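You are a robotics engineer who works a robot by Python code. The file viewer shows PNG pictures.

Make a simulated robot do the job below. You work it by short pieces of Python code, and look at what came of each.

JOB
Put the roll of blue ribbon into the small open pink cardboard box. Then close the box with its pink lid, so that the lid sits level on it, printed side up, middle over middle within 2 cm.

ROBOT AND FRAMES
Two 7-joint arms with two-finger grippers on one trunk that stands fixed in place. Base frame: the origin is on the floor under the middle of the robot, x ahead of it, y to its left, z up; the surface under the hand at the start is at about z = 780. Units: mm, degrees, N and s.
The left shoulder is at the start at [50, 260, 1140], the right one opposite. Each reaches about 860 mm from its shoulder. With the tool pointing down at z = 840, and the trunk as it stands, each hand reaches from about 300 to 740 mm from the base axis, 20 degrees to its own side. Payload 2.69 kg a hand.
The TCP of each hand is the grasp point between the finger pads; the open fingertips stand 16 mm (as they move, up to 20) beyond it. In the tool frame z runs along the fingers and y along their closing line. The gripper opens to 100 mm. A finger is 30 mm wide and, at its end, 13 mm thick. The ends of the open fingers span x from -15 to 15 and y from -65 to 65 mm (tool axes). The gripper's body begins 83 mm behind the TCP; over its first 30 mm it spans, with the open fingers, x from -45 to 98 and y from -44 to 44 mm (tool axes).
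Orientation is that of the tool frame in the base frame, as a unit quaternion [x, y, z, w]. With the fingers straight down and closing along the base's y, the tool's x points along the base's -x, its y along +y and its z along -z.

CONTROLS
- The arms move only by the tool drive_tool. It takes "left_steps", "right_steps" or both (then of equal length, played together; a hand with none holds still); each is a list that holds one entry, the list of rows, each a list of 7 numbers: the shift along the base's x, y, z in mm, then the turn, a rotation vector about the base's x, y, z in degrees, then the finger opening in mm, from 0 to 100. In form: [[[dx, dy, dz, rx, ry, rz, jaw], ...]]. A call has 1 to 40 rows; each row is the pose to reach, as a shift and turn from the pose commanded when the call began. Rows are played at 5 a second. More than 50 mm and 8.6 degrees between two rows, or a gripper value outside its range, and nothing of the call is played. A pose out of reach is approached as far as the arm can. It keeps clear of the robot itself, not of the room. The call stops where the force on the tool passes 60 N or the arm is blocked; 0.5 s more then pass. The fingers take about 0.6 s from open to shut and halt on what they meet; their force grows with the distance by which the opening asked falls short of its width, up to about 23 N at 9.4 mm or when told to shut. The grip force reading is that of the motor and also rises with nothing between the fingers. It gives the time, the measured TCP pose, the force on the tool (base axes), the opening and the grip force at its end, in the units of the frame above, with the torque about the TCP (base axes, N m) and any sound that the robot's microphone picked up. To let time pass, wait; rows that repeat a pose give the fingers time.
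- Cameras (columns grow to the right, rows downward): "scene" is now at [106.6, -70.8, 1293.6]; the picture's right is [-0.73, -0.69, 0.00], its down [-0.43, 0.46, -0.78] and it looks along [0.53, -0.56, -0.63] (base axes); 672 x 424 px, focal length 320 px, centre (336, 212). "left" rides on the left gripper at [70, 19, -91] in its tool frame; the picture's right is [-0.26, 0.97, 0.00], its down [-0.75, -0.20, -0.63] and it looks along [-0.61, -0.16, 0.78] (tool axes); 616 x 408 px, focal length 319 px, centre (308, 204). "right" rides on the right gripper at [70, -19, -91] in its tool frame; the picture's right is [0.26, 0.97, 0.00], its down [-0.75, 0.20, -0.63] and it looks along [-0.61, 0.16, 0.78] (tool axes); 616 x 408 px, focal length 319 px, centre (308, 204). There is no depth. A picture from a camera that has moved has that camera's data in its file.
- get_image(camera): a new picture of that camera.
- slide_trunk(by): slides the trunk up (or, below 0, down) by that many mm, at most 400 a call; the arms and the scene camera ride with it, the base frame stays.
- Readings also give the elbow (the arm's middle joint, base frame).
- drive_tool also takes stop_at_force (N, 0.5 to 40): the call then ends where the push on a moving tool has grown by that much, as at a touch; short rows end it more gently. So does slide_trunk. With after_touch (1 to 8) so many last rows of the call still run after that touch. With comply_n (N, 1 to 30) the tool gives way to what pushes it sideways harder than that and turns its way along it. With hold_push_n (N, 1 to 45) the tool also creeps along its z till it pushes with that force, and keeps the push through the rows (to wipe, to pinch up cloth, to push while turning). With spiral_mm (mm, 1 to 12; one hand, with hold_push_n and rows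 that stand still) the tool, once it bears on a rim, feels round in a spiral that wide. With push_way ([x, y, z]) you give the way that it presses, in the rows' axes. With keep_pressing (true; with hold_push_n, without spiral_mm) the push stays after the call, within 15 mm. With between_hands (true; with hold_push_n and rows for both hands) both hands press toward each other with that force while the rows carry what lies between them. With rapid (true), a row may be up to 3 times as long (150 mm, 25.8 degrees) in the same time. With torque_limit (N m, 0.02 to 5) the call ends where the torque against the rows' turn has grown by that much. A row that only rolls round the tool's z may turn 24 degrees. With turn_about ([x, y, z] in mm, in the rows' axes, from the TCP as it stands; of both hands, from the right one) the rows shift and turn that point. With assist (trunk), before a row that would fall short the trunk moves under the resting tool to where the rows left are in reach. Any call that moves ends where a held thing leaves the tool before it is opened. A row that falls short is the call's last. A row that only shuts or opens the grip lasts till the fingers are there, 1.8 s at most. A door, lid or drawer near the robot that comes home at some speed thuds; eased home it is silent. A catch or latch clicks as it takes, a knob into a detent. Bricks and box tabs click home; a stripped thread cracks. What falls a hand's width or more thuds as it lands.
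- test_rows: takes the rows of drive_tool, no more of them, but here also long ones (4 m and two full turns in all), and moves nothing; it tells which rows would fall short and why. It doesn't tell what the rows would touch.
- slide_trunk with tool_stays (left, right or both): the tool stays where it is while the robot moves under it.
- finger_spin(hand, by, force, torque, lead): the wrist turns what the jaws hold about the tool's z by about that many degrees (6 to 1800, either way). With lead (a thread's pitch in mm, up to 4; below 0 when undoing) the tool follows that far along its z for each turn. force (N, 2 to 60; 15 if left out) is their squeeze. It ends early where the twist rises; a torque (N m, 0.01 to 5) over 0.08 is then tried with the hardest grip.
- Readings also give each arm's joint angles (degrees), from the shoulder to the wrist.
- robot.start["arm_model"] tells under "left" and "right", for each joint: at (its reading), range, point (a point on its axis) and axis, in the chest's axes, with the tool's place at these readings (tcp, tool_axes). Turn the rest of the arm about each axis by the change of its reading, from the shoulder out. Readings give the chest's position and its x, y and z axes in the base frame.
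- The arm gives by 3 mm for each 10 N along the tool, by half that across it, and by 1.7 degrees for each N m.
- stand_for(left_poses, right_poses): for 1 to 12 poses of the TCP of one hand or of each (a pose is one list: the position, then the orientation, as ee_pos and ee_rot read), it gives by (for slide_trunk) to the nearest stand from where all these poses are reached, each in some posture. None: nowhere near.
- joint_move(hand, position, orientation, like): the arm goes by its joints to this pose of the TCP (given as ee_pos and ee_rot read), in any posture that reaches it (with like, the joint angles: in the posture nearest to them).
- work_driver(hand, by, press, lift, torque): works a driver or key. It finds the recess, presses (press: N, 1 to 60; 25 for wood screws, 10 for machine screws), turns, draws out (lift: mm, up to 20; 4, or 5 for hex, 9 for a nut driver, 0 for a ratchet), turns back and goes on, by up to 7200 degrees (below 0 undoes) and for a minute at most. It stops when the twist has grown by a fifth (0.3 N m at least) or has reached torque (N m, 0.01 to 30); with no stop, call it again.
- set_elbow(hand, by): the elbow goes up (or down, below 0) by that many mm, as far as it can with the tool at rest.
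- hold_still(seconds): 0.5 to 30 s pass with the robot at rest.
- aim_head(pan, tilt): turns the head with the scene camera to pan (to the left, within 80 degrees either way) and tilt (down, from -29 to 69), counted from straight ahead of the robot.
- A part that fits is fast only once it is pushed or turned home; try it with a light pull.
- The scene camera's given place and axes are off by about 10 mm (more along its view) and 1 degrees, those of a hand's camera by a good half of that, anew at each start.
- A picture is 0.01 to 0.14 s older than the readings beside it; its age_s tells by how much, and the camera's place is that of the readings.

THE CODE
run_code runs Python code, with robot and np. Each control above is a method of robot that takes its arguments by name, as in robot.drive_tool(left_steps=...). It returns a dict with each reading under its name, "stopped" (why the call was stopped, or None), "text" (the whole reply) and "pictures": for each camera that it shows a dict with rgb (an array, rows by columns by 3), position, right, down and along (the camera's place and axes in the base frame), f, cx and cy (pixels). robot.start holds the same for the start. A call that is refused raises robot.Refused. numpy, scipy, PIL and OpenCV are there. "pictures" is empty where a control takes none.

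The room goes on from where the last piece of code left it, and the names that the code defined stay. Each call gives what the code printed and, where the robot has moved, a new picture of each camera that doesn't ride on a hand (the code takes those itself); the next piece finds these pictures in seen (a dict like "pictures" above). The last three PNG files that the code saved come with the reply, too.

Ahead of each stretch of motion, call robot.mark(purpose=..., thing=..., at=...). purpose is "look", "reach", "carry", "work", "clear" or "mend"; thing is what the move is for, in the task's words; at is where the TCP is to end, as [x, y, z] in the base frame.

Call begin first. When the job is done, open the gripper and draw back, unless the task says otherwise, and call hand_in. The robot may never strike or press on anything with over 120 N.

Request:
begin()

```text
The code runs in /workdir/runs/start0.
time_s: 0.0
left_ee_pos: [443.9, -19.9, 1147.1]
left_ee_rot: [0.0, 1.0, 0.0, 0.0]
left_wrist_force: [0.2, 0.4, 0.4]
left_torque: [-0.02, -0.03, 0.01]
left_finger_gap: 100.0
left_finger_force: 0.1
left_joint angles: [112.0, 6.2, -81.6, 78.6, -70.0, 104.2, -103.3]
left_elbow: [356.9, 275.3, 1267.5]
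right_ee_pos: [316.1, -443.7, 1149.5]
right_ee_rot: [0.0, 1.0, 0.0, -0.001]
right_wrist_force: [-0.9, -0.1, 0.3]
right_torque: [0.01, 0.01, 0.01]
right_finger_gap: 100.1
right_finger_force: 0.0
right_joint angles: [16.0, 110.4, 10.9, 113.8, 120.2, -105.6, 27.0]
right_elbow: [37.3, -566.3, 1259.4]
trunk travel left (down, up): [-198.0, 125.0]
chest position: [0.0, 1.1, 1140.3]
chest axes: [[1.0, 0.0, 0.0], [0.0, 1.0, 0.0], [0.0, 0.0, 1.0]]
head pan, tilt: [-46.8, 39.2]
at 0 s; pictures: scene
```

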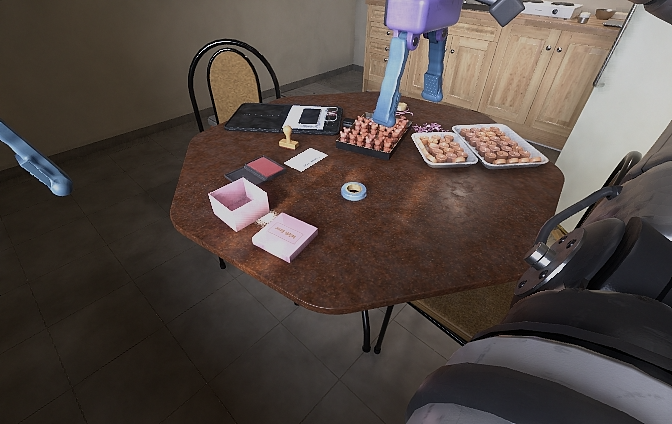

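```python
from PIL import Image
import cv2, json
print(robot.start.keys())
print(robot.start['arm_model'])
P={}
for c in ['scene','left','right']:
    r=robot.get_image(camera=c)
    p=r['pictures'][c]; P[c]=p
    print(c,{k:v for k,v in p.items() if k!='rgb'})
Image.fromarray(P['left']['rgb']).save('left.png')
Image.fromarray(P['right']['rgb']).save('right.png')
def crop(p,x0,y0,x1,y1,s,name):
    im=Image.fromarray(p['rgb']).crop((x0,y0,x1,y1)).resize(((x1-x0)*s,(y1-y0)*s),Image.BICUBIC); im.save(name)
crop(P['scene'],190,140,390,280,6,'c.png')
```

```text
dict_keys(['stopped', 'text', 'time_s', 'left_ee_pos', 'left_ee_rot', 'left_wrist_force', 'left_torque', 'left_finger_gap', 'left_finger_force', 'left_joint angles', 'left_elbow', 'right_ee_pos', 'right_ee_rot', 'right_wrist_force', 'right_torque', 'right_finger_gap', 'right_finger_force', 'right_joint angles', 'right_elbow', 'trunk travel left (down, up)', 'chest position', 'chest axes', 'head pan, tilt', 'pictures', 'arm_model'])
{'left': {'at': [112.01, 6.16, -81.56, 78.63, -70.03, 104.24, -103.3], 'range': [[-66.0, 170.0], [-23.0, 147.0], [-147.0, 147.0], [2.0, 144.0], [-164.0, 164.0], [-115.0, 115.0], [-172.0, 172.0]], 'point': [[50.0, 191.4, 0.0], [50.0, 260.0, 0.0], [141.3, 270.6, 36.9], [355.0, 275.7, 126.5], [395.9, 185.1, 158.3], [444.7, -20.1, 211.8], [444.7, -20.1, 156.8]], 'axis': [[0.0, -1.0, 0.0], [-0.3748, 0.0, 0.9271], [-0.9218, -0.1073, -0.3727], [0.3853, -0.1459, -0.9112], [-0.2242, 0.943, -0.2458], [0.9729, 0.2312, -0.0003], [0.0004, -0.0002, 1.0]], 'slides': [False, False, False, False, False, False, False], 'tcp': [444.6, -20.0, 6.8], 'tool_axes': [[-1.0, -0.0011, 0.0004], [-0.0011, 1.0, 0.0002], [-0.0004, 0.0002, -1.0]]}, 'right': {'at': [15.96, 110.4, 10.93, 113.75, 120.19, -105.56, 27.02], 'range':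 [[-66.0, 170.0], [-23.0, 147.0], [-147.0, 147.0], [2.0, 144.0], [-164.0, 164.0], [-115.0, 115.0], [-172.0, 172.0]], 'point': [[50.0, -191.4, 0.0], [50.0, -260.0, 0.0], [40.5, -352.8, 33.2], [36.3, -568.0, 119.4], [129.6, -539.8, 156.6], [316.3, -444.4, 215.0], [316.3, -444.4, 160.0]], 'axis': [[0.0, -1.0, 0.0], [-0.9615, 0.0, -0.2749], [-0.0958, -0.9373, 0.3352], [-0.4352, 0.3423, 0.8327], [0.858, 0.438, 0.2684], [0.4547, -0.8906, -0.0001], [0.0001, 0.0002, -1.0]], 'slides': [False, False, False, False, False, False, False], 'tcp': [316.3, -444.4, 10.0], 'tool_axes': [[-1.0, -0.0005, -0.0001], [-0.0005, 1.0, 0.0002], [0.0001, 0.0002, -1.0]]}}
scene {'position': array([ 106.6,  -70.8, 1293.6]), 'right': array([-0.7284, -0.6852,  0.    ]), 'down': array([-0.4326,  0.4599, -0.7754]), 'along': array([ 0.5313, -0.5648, -0.6314]), 'f': 320.3, 'cx': 336.0, 'cy': 212.0, 'age_s': 0.018}
left {'position': array([ 373.7,   -1.4, 1236.1]), 'right': array([ 2.561e-01,  9.667e-01, -1.000e-04]), 'down': array([ 0.7516, -0.1991,  0.6288]), 'along': array([ 0.6078, -0.1611, -0.7776]), 'f': 318.7, 'cx': 308.0, 'cy': 204.0, 'age_s': 0.044}
right {'position': array([ 246.1, -464.2, 1240.9]), 'right': array([-0.2585,  0.966 , -0.001 ]), 'down': array([0.7504, 0.2015, 0.6295]), 'along': array([ 0.6083,  0.1621, -0.777 ]), 'f': 318.7, 'cx': 308.0, 'cy': 204.0, 'age_s': 0.036}
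at 0 s; pictures: left.png, right.png, c.png
```

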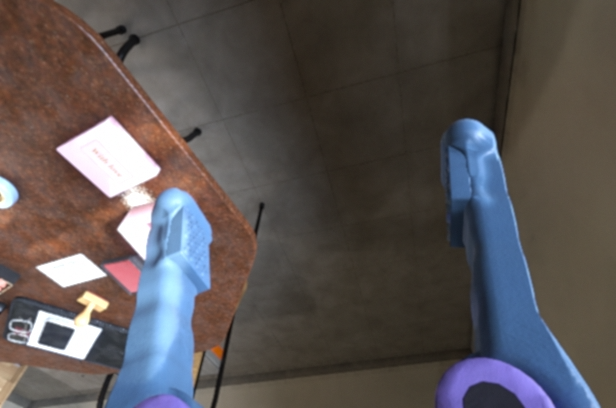

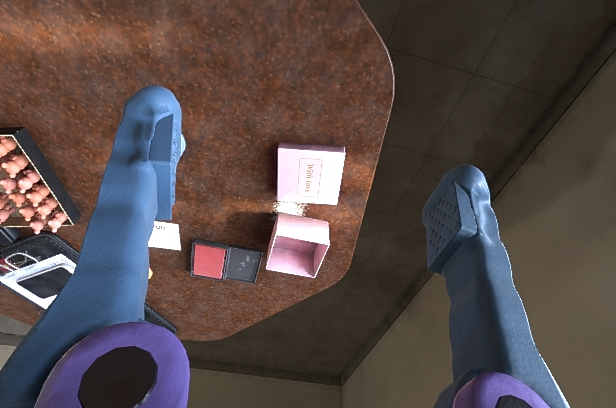

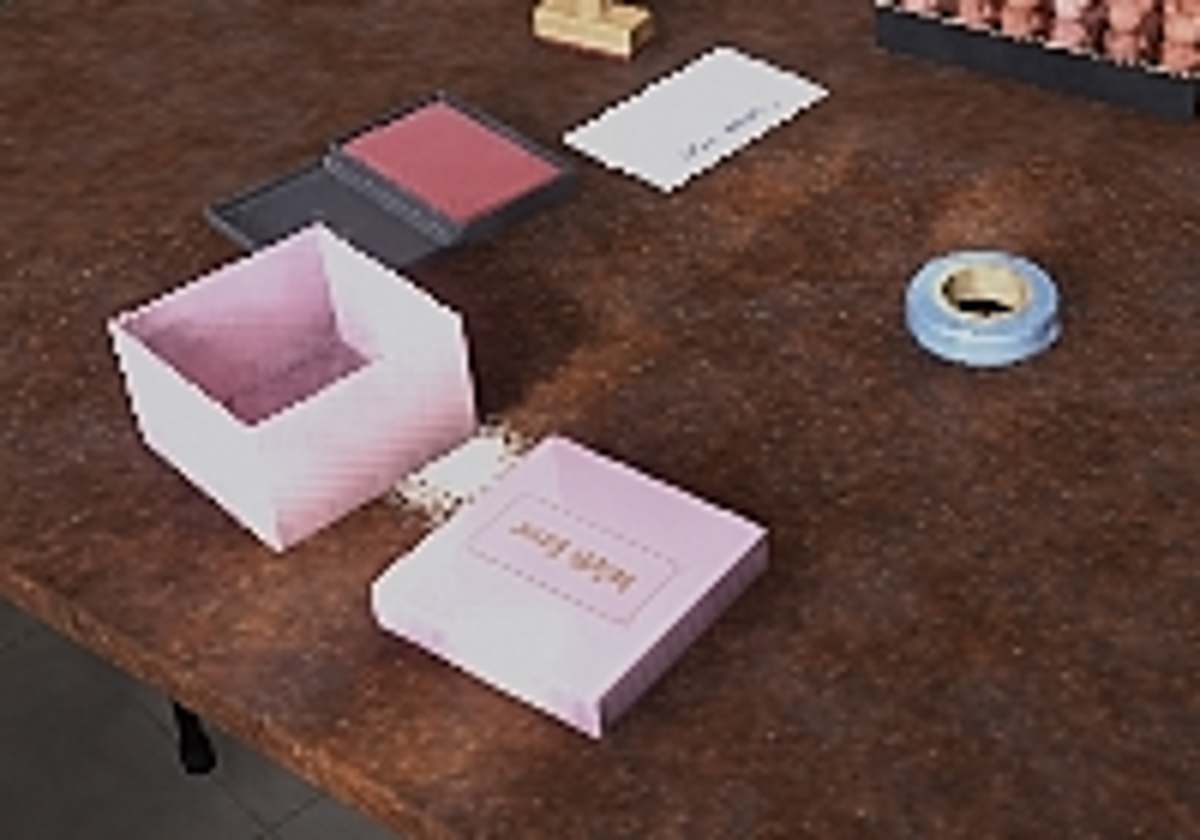

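```python
crop(P['right'],250,130,370,290,7,'r.png')
crop(P['left'],0,100,180,270,6,'l.png')
```

```text
at 0 s; pictures: r.png, l.png
```

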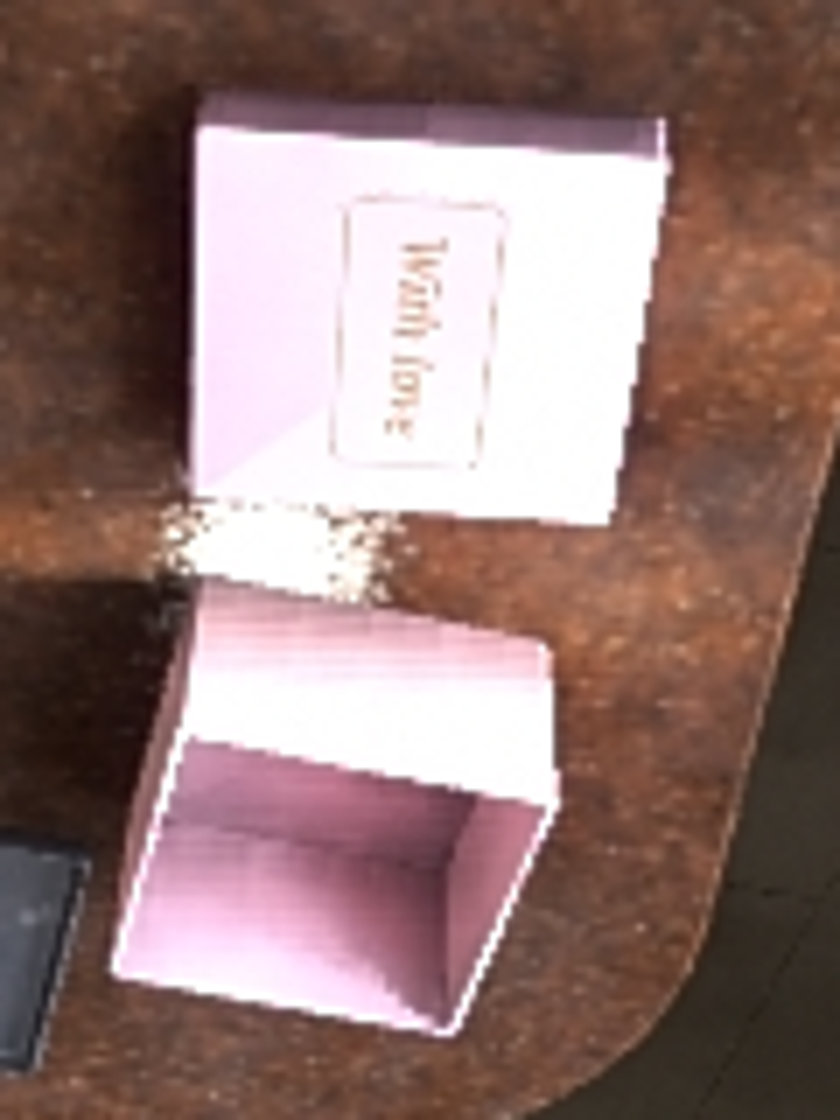

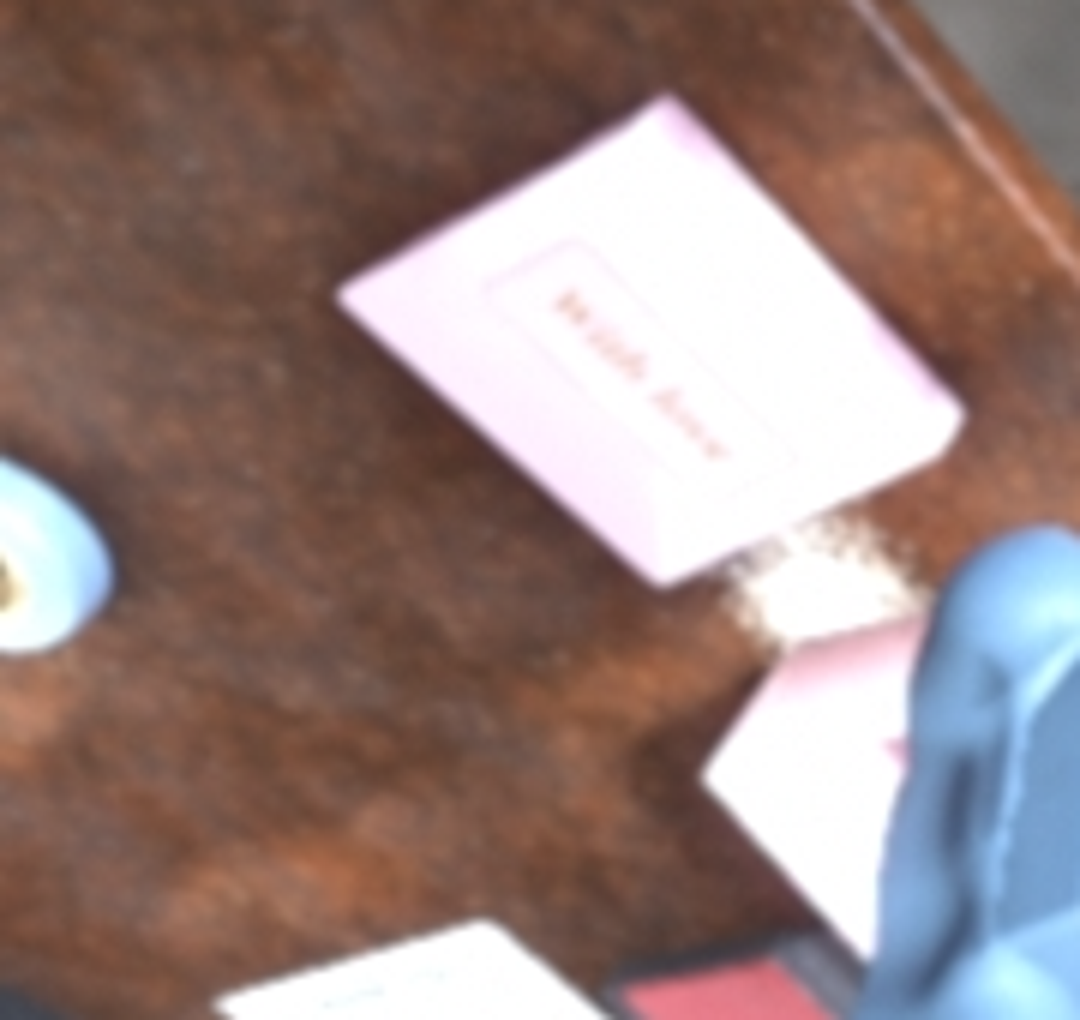

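```python
np.set_printoptions(precision=1,suppress=True)
def ray(p,u,v):
    d=p['along']+p['right']*(u-p['cx'])/p['f']+p['down']*(v-p['cy'])/p['f']
    return np.array(p['position'],float),d/np.linalg.norm(d)
def onz(p,u,v,z):
    o,d=ray(p,u,v); return o+d*(z-o[2])/d[2]
def proj(p,X):
    d=np.array(X,float)-p['position']; w=d@p['along']
    return np.array([p['cx']+p['f']*(d@p['right'])/w,p['cy']+p['f']*(d@p['down'])/w])
def tri(obs):
    A=np.zeros((3,3));b=np.zeros(3)
    for p,(u,v) in obs:
        o,d=ray(p,u,v);M=np.eye(3)-np.outer(d,d);A+=M;b+=M@o
    X=np.linalg.solve(A,b)
    return X,[proj(p,X)-np.array(uv) for p,uv in obs]
S=lambda x,y:(P['scene'],(190+x/6,140+y/6))
R_=lambda x,y:(P['right'],(250+x/7,130+y/7))
L_=lambda x,y:(P['left'],(0+x/6,100+y/6))
pts={'A':[S(555,436),R_(190,497),L_(662,587)],'B':[S(768,528),R_(197,127),L_(336,295)],'C':[S(601,705),R_(669,160)],'D':[S(372,585),R_(611,524),L_(945,455)],
"B'":[S(767,568),R_(203,93)],"C'":[S(600,740),R_(664,118),L_(668,93)],"D'":[S(374,617),L_(966,412)],
'E':[S(320,224),R_(113,972)],'F':[S(462,315),R_(185,735),L_(703,777)],'G':[S(253,427),R_(559,803)],'H':[S(108,324),R_(454,1036)],
"F'":[S(476,430),R_(203,577),L_(790,650)],"G'":[S(279,551),R_(549,645)]}
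X={}
for k,o in pts.items():
    X[k],e=tri(o);print(k,X[k],e)
for a,b in ['AB','BC','CD','DA','EF','FG','GH','HE']:
    d=X[b]-X[a];print(a,b,np.linalg.norm(d),np.degrees(np.arctan2(d[1],d[0])))
for z in (780,795):
  print(z,[onz(P['scene'],*S(x,y)[1],z) for x,y in [(983,293),(906,300),(1060,297),(985,250),(985,366)]])
```

```text
A [ 615.  -424.9  792.5] [array([1.5, 1.7]), array([-0.5,  4.3]), array([-0.2, -1.4])]
B [ 508.7 -444.7  794.3] [array([2.1, 1.9]), array([-0.5,  5.7]), array([-0.6, -1.7])]
C [ 483.2 -339.   798. ] [array([2.2, 1.8]), array([0.1, 3.7])]
D [ 592.6 -318.3  796.1] [array([1.1, 2.2]), array([-0.8,  4.3]), array([-1.1, -1.5])]
B' [ 508.  -443.5  774.5] [array([2.4, 1.8]), array([0.3, 4.3])]
C' [ 486.7 -338.6  777.4] [array([2. , 1.8]), array([-0.8,  5.2]), array([-0.6, -2.1])]
D' [ 588.8 -311.7  790.6] [array([-0.3,  1. ]), array([-1. ,  1.1])]
E [ 752.3 -415.   836.9] [array([1.7, 2.3]), array([-0.1,  3.7])]
F [ 653.7 -414.6  838.4] [array([1.4, 2.2]), array([-0.4,  4. ]), array([-0.4, -0.6])]
G [ 647.8 -316.   842.2] [array([1.9, 2.2]), array([0. , 3.6])]
H [ 752.5 -314.7  837.7] [array([1.6, 2.1]), array([-0. ,  3.2])]
F' [ 653.7 -414.1  779.5] [array([2. , 1.9]), array([-0.3,  4.8]), array([ 0.1, -1.3])]
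G' [ 649.9 -314.8  779.4] [array([2. , 2.1]), array([0.1, 3.5])]
A B 108.12895580729828 -169.4867564023276
B C 108.75627299681926 103.55857027196805
C D 111.418999131166 10.691660761724139
D A 108.97379145310175 -78.17860215374002
E F 98.58497875565585 179.75084322415861
F G 98.83683086110386 93.45080839054289
G H 104.81315234899236 0.6767241231137825
H E 100.25154695318848 -90.10815370042505
780 [array([ 572.6, -638.8,  780. ]), array([ 594.9, -610.1,  780. ]), array([ 544.5, -660.8,  780. ]), array([ 595.3, -666.6,  780. ]), array([ 535.3, -596.9,  780. ])]
795 [array([ 559. , -622.2,  795. ]), array([ 580.6, -594.4,  795. ]), array([ 531.8, -643.5,  795. ]), array([ 581.1, -649.2,  795. ]), array([ 522.8, -581.5,  795. ])]
at 0 s; pictures: none, as the robot has not moved
```

```python
crop(P['scene'],350,0,540,140,6,'g.png')
crop(P['scene'],0,100,100,210,8,'g2.png')
crop(P['scene'],334,174,374,208,24,'rb.png')
for uv in [(171,218),(178,233),(296,301),(320,311),(345,312),(520,272),(563,180),(190,140)]:
    print(uv,onz(P['scene'],*uv,780))
for nm,uv in {'ink':[(224,176),(263,156),(286,169),(250,188)],'card':[(283,163),(310,148),(328,155),(301,172)],'stamp':[(289,148)],'choc':[(336,148),(389,160),(412,130)],'tray':[(430,168),(478,165),(490,170),(547,165)]}.items():
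    print(nm,[onz(P['scene'],*q,780) for q in uv])
```

```text
(171, 218) [ 821.  -232.4  780. ]
(178, 233) [ 755.7 -218.8  780. ]
(296, 301) [ 411.1 -283.9  780. ]
(320, 311) [ 362.5 -299.8  780. ]
(345, 312) [ 327.5 -329.8  780. ]
(520, 272) [ 127.6 -647.6  780. ]
(563, 180) [  160.7 -1087.3   780. ]
(190, 140) [1185.9 -470.6  780. ]
ink [array([ 894.2, -426.5,  780. ]), array([ 907.2, -577.4,  780. ]), array([ 791.4, -576.9,  780. ]), array([ 786.8, -442.8,  780. ])]
card [array([ 825.8, -593.4,  780. ]), array([ 836.2, -718.7,  780. ]), array([ 758.7, -726.1,  780. ]), array([ 745.4, -596.7,  780. ])]
stamp [array([ 887.7, -670.3,  780. ])]
choc [array([ 772.5, -778.7,  780. ]), array([ 595.3, -835.7,  780. ]), array([  663.3, -1073.5,   780. ])]
tray [array([ 475.5, -882. ,  780. ]), array([ 376.3, -999.6,  780. ]), array([ 337.2, -996.3,  780. ]), array([  220.6, -1146. ,   780. ])]
at 0 s; pictures: g.png, g2.png, rb.png
```

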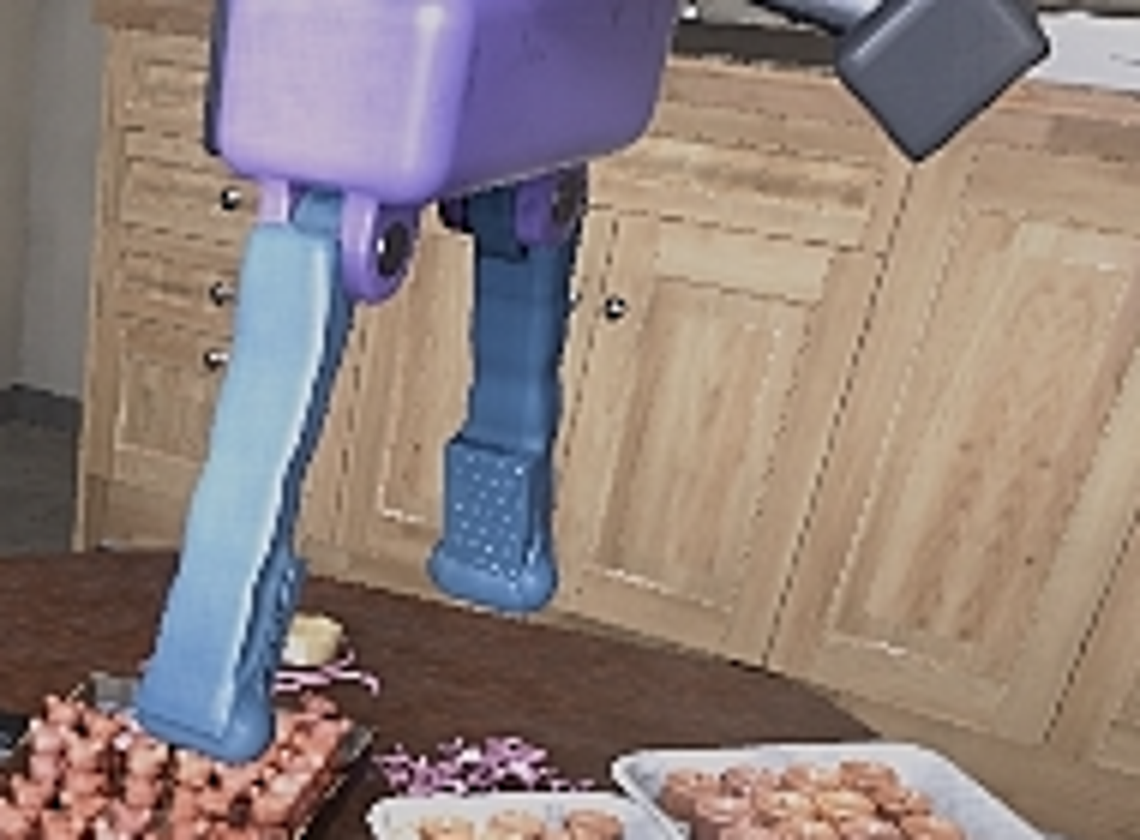

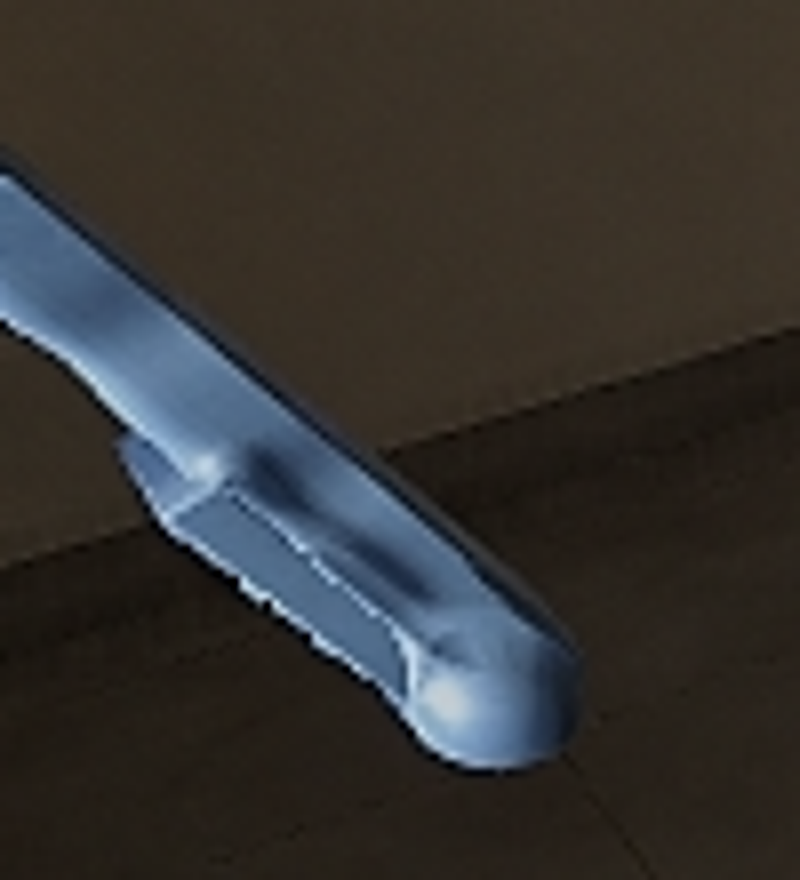

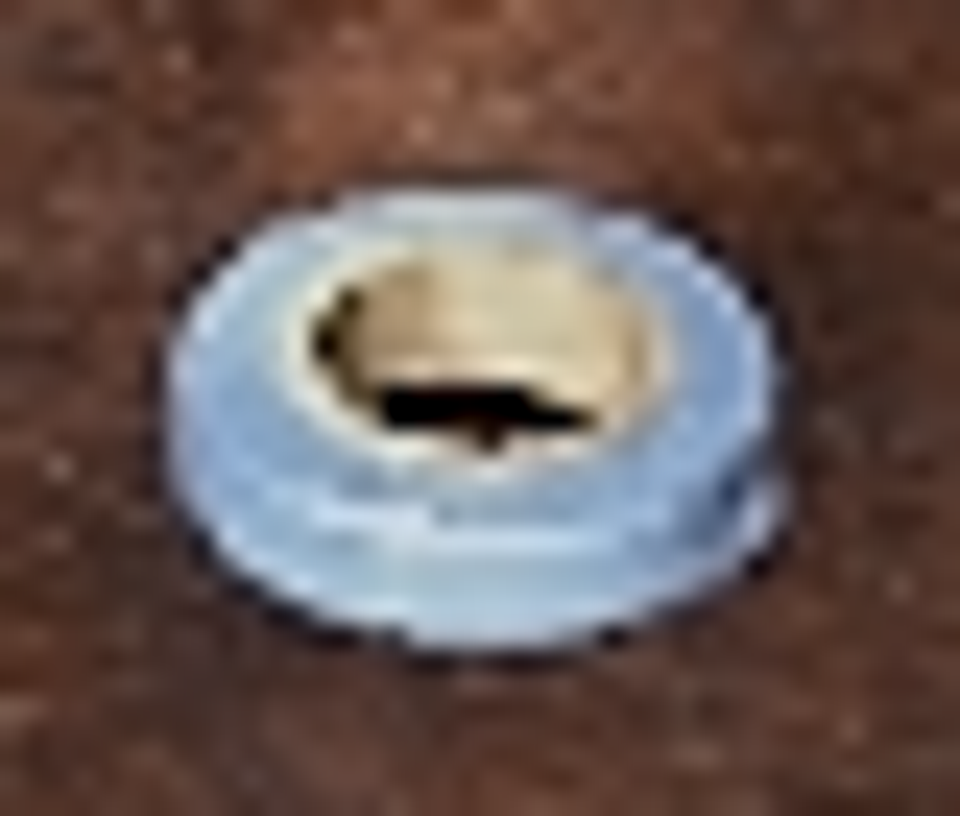

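```python
from scipy.spatial.transform import Rotation as Rot
from scipy.optimize import least_squares
AM=robot.start['arm_model']
def fk(h,q,chest=(0,1.1,1140.3),full=False):
    m=AM[h];R=np.eye(3);t=np.zeros(3);pts=[]
    for i in range(7):
        a=np.array(m['axis'][i]);a/=np.linalg.norm(a);p=np.array(m['point'][i])
        pts.append(R@p+t+chest)
        Ri=Rot.from_rotvec(a*np.radians(q[i]-m['at'][i])).as_matrix()
        t=t+R@(p-Ri@p);R=R@Ri
    T=R@np.array(m['tcp'])+t+chest;Rt=R@np.array(m['tool_axes']).T
    return (T,Rt,pts) if full else (T,Rt)
for e in [2,5,10,15,20,25,30,40,60]:
    q=list(AM['left']['at']);q[3]=e
    T,Rt,pp=fk('left',q,full=True);print(e,np.linalg.norm(pp[5]-pp[1]))
def ori(head,tilt,roll=0):
    # tool pointing down, leaning by tilt toward heading; roll about tool z
    R0=Rot.from_quat([0,1,0,0])
    return Rot.from_euler('z',head,degrees=True)*Rot.from_euler('y',-tilt,degrees=True)*R0*Rot.from_euler('z',roll,degrees=True)
def pose(p,R): return [float(x) for x in p]+[float(x) for x in R.as_quat()]
for t in [0,4,8,12,16,20]:
    r=robot.stand_for(right_poses=[pose([700,-365,803],ori(-45,t))]);print(t,r['text'])
for t in [50,60,70,80]:
  for d in [0,20,40]:
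    r=robot.stand_for(left_poses=[pose([650-d*.707,-315+d*.707,835],ori(-45,t))]);print('L',t,d,r['text'])
```

```text
2 650.587284052805
5 651.1162237697357
10 651.0063291040917
15 649.657494414494
20 647.0722890813458
25 643.2556376760117
30 638.21481066117
40 624.5013543630228
60 582.9605128160825
0 by: None
4 by: None
8 by: None
12 by: None
16 by: -100.0
20 by: -100.0
L 50 0 by: None
L 50 20 by: None
L 50 40 by: None
L 60 0 by: None
L 60 20 by: None
L 60 40 by: None
L 70 0 by: None
L 70 20 by: None
L 70 40 by: -100.0
L 80 0 by: None
L 80 20 by: None
L 80 40 by: -100.0
at 0 s; pictures: scene
```

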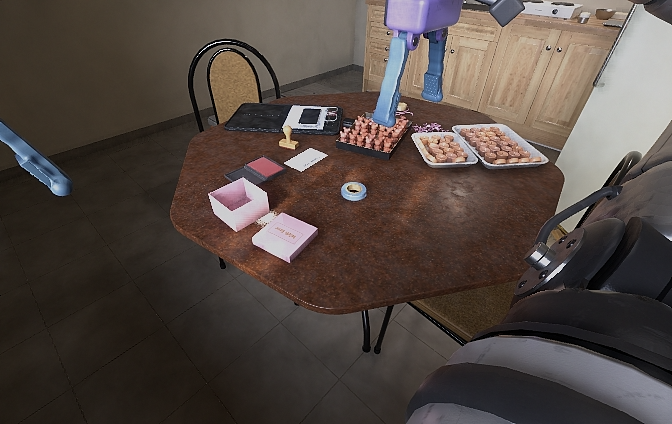

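```python
st=dict(robot.start)
CMD={h:(np.array(st[h+'_ee_pos'],float),Rot.from_quat(st[h+'_ee_rot'])) for h in ['left','right']}
def row(h,p,R,j):
    p0,R0=CMD[h]
    return [float(x) for x in np.array(p)-p0]+[float(x) for x in (R*R0.inv()).as_rotvec(degrees=True)]+[float(j)]
for t in [0,4,8,12]:
    r=robot.test_rows(right_steps=[[row('right',[557,-620,900],ori(-45,t),80),row('right',[700,-365,880],ori(-45,t),80),row('right',[700,-365,803],ori(-45,t),80)]]);print(t,r['text'])
for t in [60,70]:
    r=robot.test_rows(left_steps=[[row('left',[490,-330,835],ori(-45,t),50),row('left',[650,-315,835],ori(-45,t),50)]]);print('L',t,r['text'])
```

```text
0 right hand would fall short: row 1, 2, 3 (row 1: joint 1 at its end (1 is at the shoulder); short by 8.0 mm and 1.0 degrees; no clear posture reaches the last pose from here; it does with the tool turned by [0.0, -30.0, 0.0] degrees about the base axes; with assist the robot looks for a place from which the rows are in reach)
4 right hand would fall short: row 2, 3 (row 2: joint 1, 2 at its end (1 is at the shoulder); short by 207.0 mm and 0.0 degrees; the last pose is in reach with the trunk moved by -50.0 mm; with assist the robot looks for a place from which the rows are in reach)
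8 right hand would fall short: row 2, 3 (row 2: joint 1, 2 at its end (1 is at the shoulder); short by 159.0 mm and 0.0 degrees; another posture of the arm reaches the last pose; with assist the robot looks for a place from which the rows are in reach)
12 right hand would fall short: row 2, 3 (row 2: joint 1, 2 at its end (1 is at the shoulder); short by 140.0 mm and 0.0 degrees; another posture of the arm reaches the last pose; with assist the robot looks for a place from which the rows are in reach)
L 60 left hand would fall short: row 1, 2 (row 1: joint 2, 5 at its end (1 is at the shoulder); short by 12.0 mm and 2.0 degrees; no clear posture reaches the last pose from here; with assist the robot looks for a place from which the rows are in reach)
L 70 left hand would fall short: row 1, 2 (row 1: joint 2, 5 at its end (1 is at the shoulder); short by 42.0 mm and 8.0 degrees; no clear posture reaches the last pose from here; with assist the robot looks for a place from which the rows are in reach)
at 0 s; pictures: scene
```

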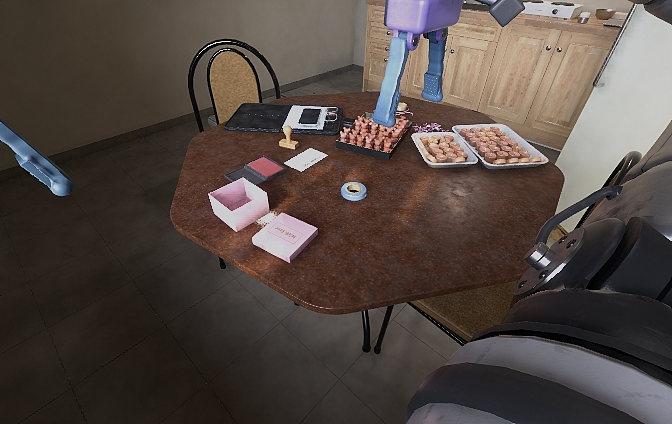

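```python
def ik(h,p,R,q0,cz=1140.3,w=0.02,qref=None):
    rg=np.array(AM[h]['range']);qref=np.array(q0 if qref is None else qref,float)
    def f(q):
        T,Rt=fk(h,q,(0,1.1,cz))
        return np.r_[T-p,3*(Rot.from_matrix(Rt)*R.inv()).as_rotvec(degrees=True),w*(q-qref)]
    s=least_squares(f,np.clip(q0,rg[:,0]+1,rg[:,1]-1),bounds=(rg[:,0],rg[:,1]))
    return s.x,np.linalg.norm(s.fun[:6])
rng=np.random.default_rng(0);rg=np.array(AM['right']['range'])
def sols(p,R,cz,n=25):
    out=[]
    for i in range(n):
        q,e=ik('right',np.array(p,float),R,rng.uniform(rg[:,0],rg[:,1]),cz)
        if e<1: out.append(q)
    out.sort(key=lambda q:(q[5]>0,q[2]))
    for q in out: print('  ',q,fk('right',q,(0,1.1,cz),True)[2][3])
print('hover');sols([545,-610,900],ori(-45,7),1040)
print('box');sols([700,-365,800],ori(-45,7),1040)
print('edge',ori(-34,90,90).as_matrix(),ori(-34,90,-90).as_matrix())
print('+90');sols([465,-240,790],ori(-34,90,90),1040)
print('-90');sols([465,-240,790],ori(-34,90,-90),1040)
```

```text
hover
   [  69.1   56.3  -36.    58.9   54.9 -107.6   34.1] [ 236.2 -526.8  986.2]
   [  66.4   53.8  -28.6   58.9   49.2 -109.9   32.2] [ 242.6 -519.6  975.1]
   [  62.4   46.8  -11.8   58.9   33.3 -115.    25.9] [ 262.  -496.5  951.1]
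   [  69.6   19.5   37.4   58.9  -33.3 -115.    -5.9] [ 343.4 -380.6  948.2]
   [-55.1 122.9  38.7  58.9 112.2 -77.   37.5] [ 214.7 -529.  1136. ]
   [ 85.7   7.9  69.5  58.9 -72.7 -99.  -18.5] [ 373.9 -322.7 1022.6]
   [ 101.     5.9   95.8   58.9 -100.6  -83.2  -19.4] [ 370.6 -312.6 1100.1]
   [ 121.3   15.1  133.    58.9 -144.9  -64.    -6.7] [ 326.1 -358.8 1191.9]
   [ 106.3   63.2 -104.9   59.   -88.1   88.1 -140. ] [ 210.9 -544.7 1081.7]
   [ 103.2   63.5  -99.6   58.9  -90.6   89.6 -140. ] [ 211.4 -545.4 1074.4]
   [  79.3   61.2  -57.8   58.9 -111.2  101.  -142.2] [ 222.7 -540.  1018.1]
   [ 84.4   8.4  67.3  58.9 109.8 100.3 162. ] [ 373.  -325.1 1016.2]
   [ 85.3   8.   68.9  58.9 108.   99.3 161.7] [ 373.7 -323.2 1020.8]
   [120.2  14.1 130.8  58.9  38.2  64.9 172. ] [ 330.  -354.  1187.9]
box
   [  91.8   21.3 -110.8   28.8  103.1  -77.5   51.9] [ 364.4 -361.3 1042.4]
   [  89.3   22.  -100.4   29.    93.5  -79.9   52.4] [ 363.3 -364.2 1032.4]
   [  89.3   22.  -100.3   29.    93.4  -79.9   52.4] [ 363.3 -364.3 1032.3]
   [ 86.5  22.2 -89.2  28.9  83.4 -82.6  52.2] [ 362.6 -364.9 1021.1]
   [ 83.3  21.8 -76.2  28.8  71.6 -85.6  51.5] [ 362.1 -363.3 1008.1]
   [ 77.   18.6 -47.3  28.8  45.  -91.5  47.9] [ 362.5 -350.1  982. ]
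   [ 72.6  10.9 -10.9  28.9   9.3 -95.6  39.9] [ 365.8 -317.8  961.6]
   [ 72.7   5.3  11.7  28.8 -13.8 -95.4  34. ] [ 369.2 -293.1  961. ]
   [  88.7   22.1  -97.9   28.9  -88.8   80.5 -127.6] [ 363.1 -364.5 1029.8]
   [  87.2   22.2  -92.    29.   -94.1   81.9 -127.6] [ 362.7 -365.1 1023.9]
   [  74.9   16.2  -34.2   28.9 -147.5   93.5 -134.6] [ 363.2 -340.3  972.3]
   [  73.5   13.7  -22.8   28.8 -158.7   94.8 -137.2] [ 364.4 -329.8  966.1]
   [  74.7    0.3   32.9   28.8  144.6   93.1 -151. ] [ 372.7 -271.5  969.3]
edge [[ 0.6  0.   0.8]
 [ 0.8  0.  -0.6]
 [-0.   1.  -0. ]] [[-0.6 -0.   0.8]
 [-0.8  0.  -0.6]
 [-0.  -1.  -0. ]]
+90
   [ 17.9  30.2 -60.2 116.9 -60.6 -98.7 172. ] [ 149.7 -409.9  763.3]
   [ 17.9  30.2 -60.1 116.8 -60.6 -98.7 172. ] [ 149.6 -409.8  763.2]
   [ 14.5  28.4 -56.3 116.9 -62.9 -95.6 170.3] [ 135.5 -401.2  754.1]
   [ 10.8  26.  -51.9 116.9 -65.4 -91.8 168.5] [ 119.  -389.4  744.2]
   [ -0.   16.  -38.8 116.8 -73.6 -78.1 163.4] [  65.4 -337.7  719.3]
   [-11.7  -3.7 -22.5 116.8 -85.7 -55.  158.8] [   1.5 -229.7  714.3]
   [-11.9  -4.3 -22.2 116.9 -85.9 -54.4 158.7] [   0.3 -226.8  714.7]
   [-17.6 -23.  -10.8 116.8 -98.7 -34.3 159.9] [ -22.5 -126.5  745.9]
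   [ 40.6  36.1 -85.8 116.8 135.3 115.    5. ] [ 232.3 -437.4  829.7]
   [ 33.5  35.3 -77.8 116.8 130.1 110.6   0.6] [ 208.3 -433.6  808.2]
   [ 19.4  30.9 -61.9 116.8 120.5 100.   -7.1] [ 156.  -413.5  767.6]
   [-11.4  -3.2 -22.9 116.8  94.6  55.6 -21.1] [   2.7 -232.8  713.8]
   [-17.6 -23.  -10.7 116.8  81.3  34.3 -20. ] [ -22.5 -126.5  745.9]
   [-17.6 -23.  -10.7 116.8  81.2  34.3 -20. ] [ -22.6 -126.5  745.9]
   [-17.6 -23.  -10.7 116.8  81.3  34.3 -20. ] [ -22.6 -126.5  745.9]
   [-17.6 -23.  -10.7 116.8  81.2  34.3 -20. ] [ -22.6 -126.5  745.9]
   [-17.6 -23.  -10.7 116.8  81.3  34.3 -20.1] [ -22.6 -126.5  745.9]
   [-17.6 -23.  -10.7 116.8  81.3  34.3 -20.1] [ -22.6 -126.5  745.9]
-90
   [  40.6   36.1  -85.7  116.8  -44.7 -115.     4.9] [ 232.2 -437.3  829.6]
   [  39.9   36.1  -84.9  116.8  -45.3 -114.6    4.5] [ 229.9 -437.1  827.4]
   [  39.4   36.   -84.4  116.8  -45.6 -114.3    4.2] [ 228.4 -436.9  826.1]
   [  36.1   35.7  -80.7  116.8  -48.1 -112.3    2.1] [ 217.2 -435.3  815.9]
   [  35.    35.5  -79.5  116.8  -48.9 -111.6    1.4] [ 213.5 -434.6  812.6]
   [  20.6   31.5  -63.3  116.8  -58.7 -101.1   -6.6] [ 160.8 -415.9  771. ]
   [  5.1  21.4 -45.2 116.8 -69.5 -85.2 -14.2] [  92.  -366.2  730.1]
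   [ -3.1  12.  -34.9 116.8 -76.2 -73.2 -18. ] [  48.9 -316.4  714.4]
   [ -6.9   6.  -29.7 116.8 -79.9 -66.  -19.6] [  27.5 -283.6  711.1]
   [-16.4 -17.9 -13.7 116.8 -94.7 -39.6 -21.1] [ -19.6 -152.7  734.7]
   [-17.6 -23.  -10.7 116.8 -98.7 -34.3 -20.1] [ -22.6 -126.5  745.9]
   [-17.6 -23.  -10.7 116.8  81.3  34.3 159.9] [ -22.6 -126.5  745.9]
at 0 s; pictures: none, as the robot has not moved
```

```python
q0=np.array(AM['right']['at']);q1,e=ik('right',np.array([548,-612,880.]),ori(-45,7),[100,63,-95,59,87,-90,40],1040)
print(q1,e)
for s in np.linspace(0,1,6): 
    T,Rt,pp=fk('right',q0+(q1-q0)*s,(0,1.1,1040),True);print(T,Rt[:,2],pp[3])
robot.mark(purpose='reach',thing='roll of blue ribbon',at=[557,-620,802])
r=robot.slide_trunk(by=-100);print(r['text'])
def snap(cs=('scene','left','right')):
    return {c:robot.get_image(camera=c)['pictures'][c] for c in cs}
P1=snap()
Image.fromarray(P1['right']['rgb']).resize((1232,816),Image.BICUBIC).save('right.png')
Image.fromarray(P1['left']['rgb']).resize((1232,816),Image.BICUBIC).save('left.png')
```

```text
[ 98.3  63.4 -95.3  58.2  87.6 -88.3  39.6] 0.0003133901869277141
[ 316.3 -443.3 1050. ] [ 0.  0. -1.] [  36.3 -566.9 1159.4]
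[ 352.  -509.4 1011.6] [ 0.1  0.2 -1. ] [  34.8 -583.5 1100.7]
[ 395.6 -550.4  952. ] [ 0.1  0.3 -1. ] [  62.2 -589.1 1051.9]
[ 447.6 -567.2  894.4] [ 0.1  0.3 -1. ] [ 110.2 -583.7 1025.6]
[ 501.1 -579.5  862.9] [ 0.1  0.2 -1. ] [ 165.7 -568.4 1028.8]
[ 548. -612.  880.] [ 0.1 -0.1 -1. ] [ 214.3 -545.  1061.9]
time_s: 1.8
left_ee_pos: [443.9, -20.8, 1046.8]
left_ee_rot: [0.001, 1.0, 0.0, 0.0]
left_wrist_force: [0.6, 0.0, -0.5]
left_torque: [-0.05, -0.02, 0.0]
left_finger_gap: 100.0
left_finger_force: 0.1
left_joint angles: [112.0, 6.1, -81.5, 78.7, -70.1, 104.2, -103.2]
left_elbow: [356.7, 276.3, 1166.3]
right_ee_pos: [316.2, -443.7, 1051.2]
right_ee_rot: [0.0, 1.0, 0.0, -0.001]
right_wrist_force: [0.3, 1.0, -0.2]
right_torque: [0.0, -0.01, 0.01]
right_finger_gap: 100.1
right_finger_force: 0.0
right_joint angles: [15.9, 110.4, 11.0, 113.7, 120.2, -105.6, 27.0]
right_elbow: [36.0, -568.0, 1160.4]
trunk travel left (down, up): [-98.0, 225.0]
chest position: [-0.0, -0.3, 1039.7]
chest axes: [[1.0, 0.0, 0.0001], [0.0, 1.0, -0.0001], [-0.0001, 0.0001, 1.0]]
head pan, tilt: [-46.8, 39.2]
at 2 s; pictures: scene, right.png, left.png
```

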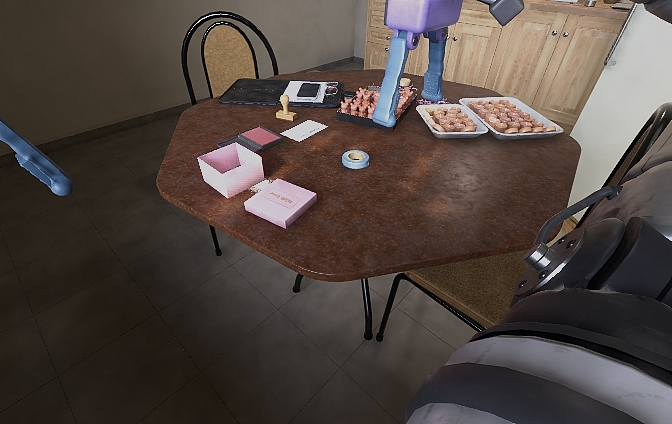

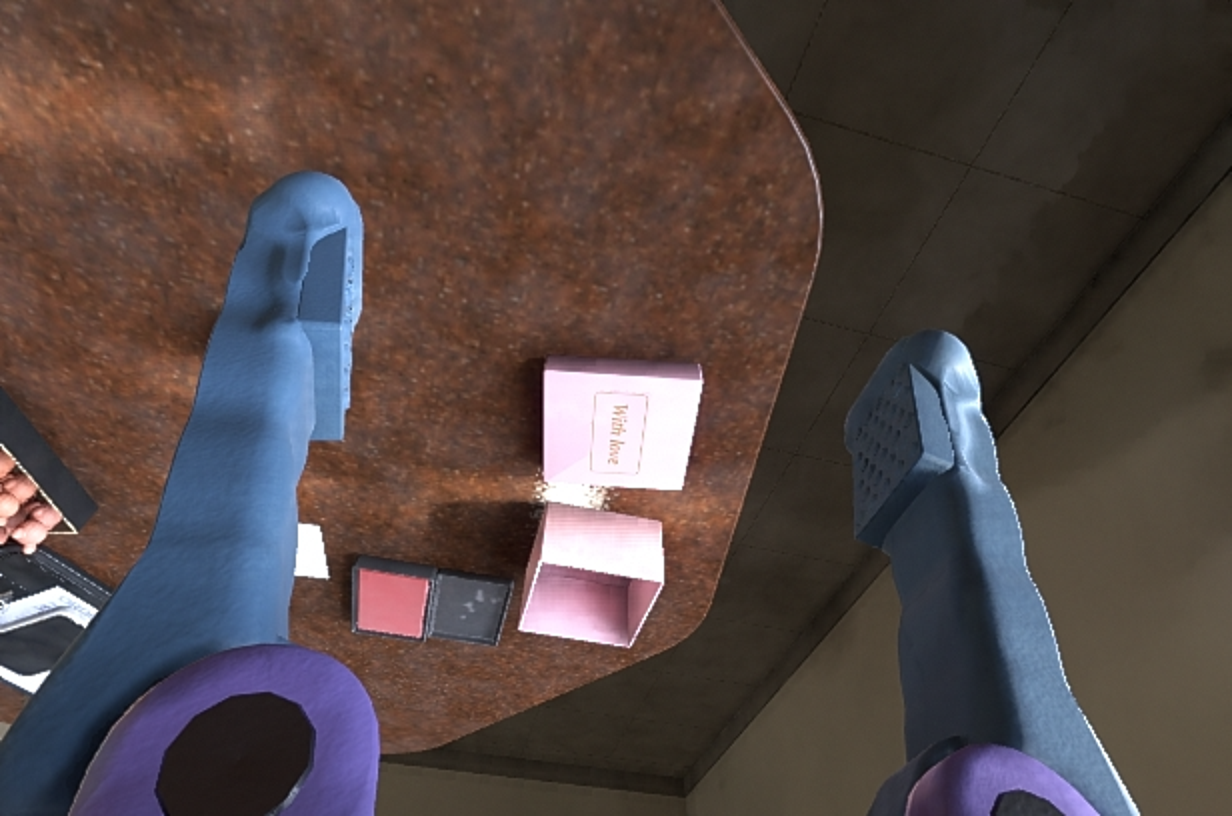

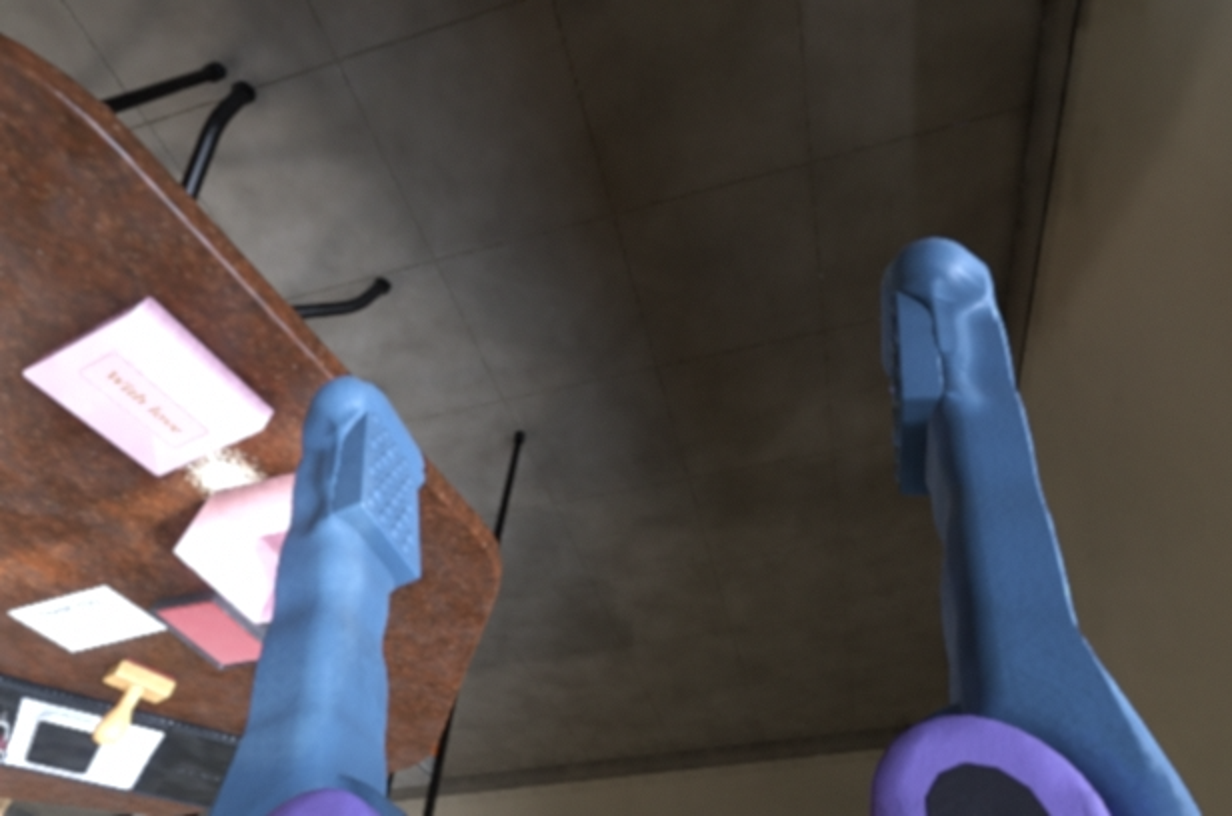

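```python
crop(P1['right'],250,170,370,330,7,'r.png')
crop(P1['left'],0,140,160,320,6,'l.png')
crop(P1['scene'],185,115,385,235,6,'c.png')
```

```text
at 2 s; pictures: r.png, l.png, c.png
```

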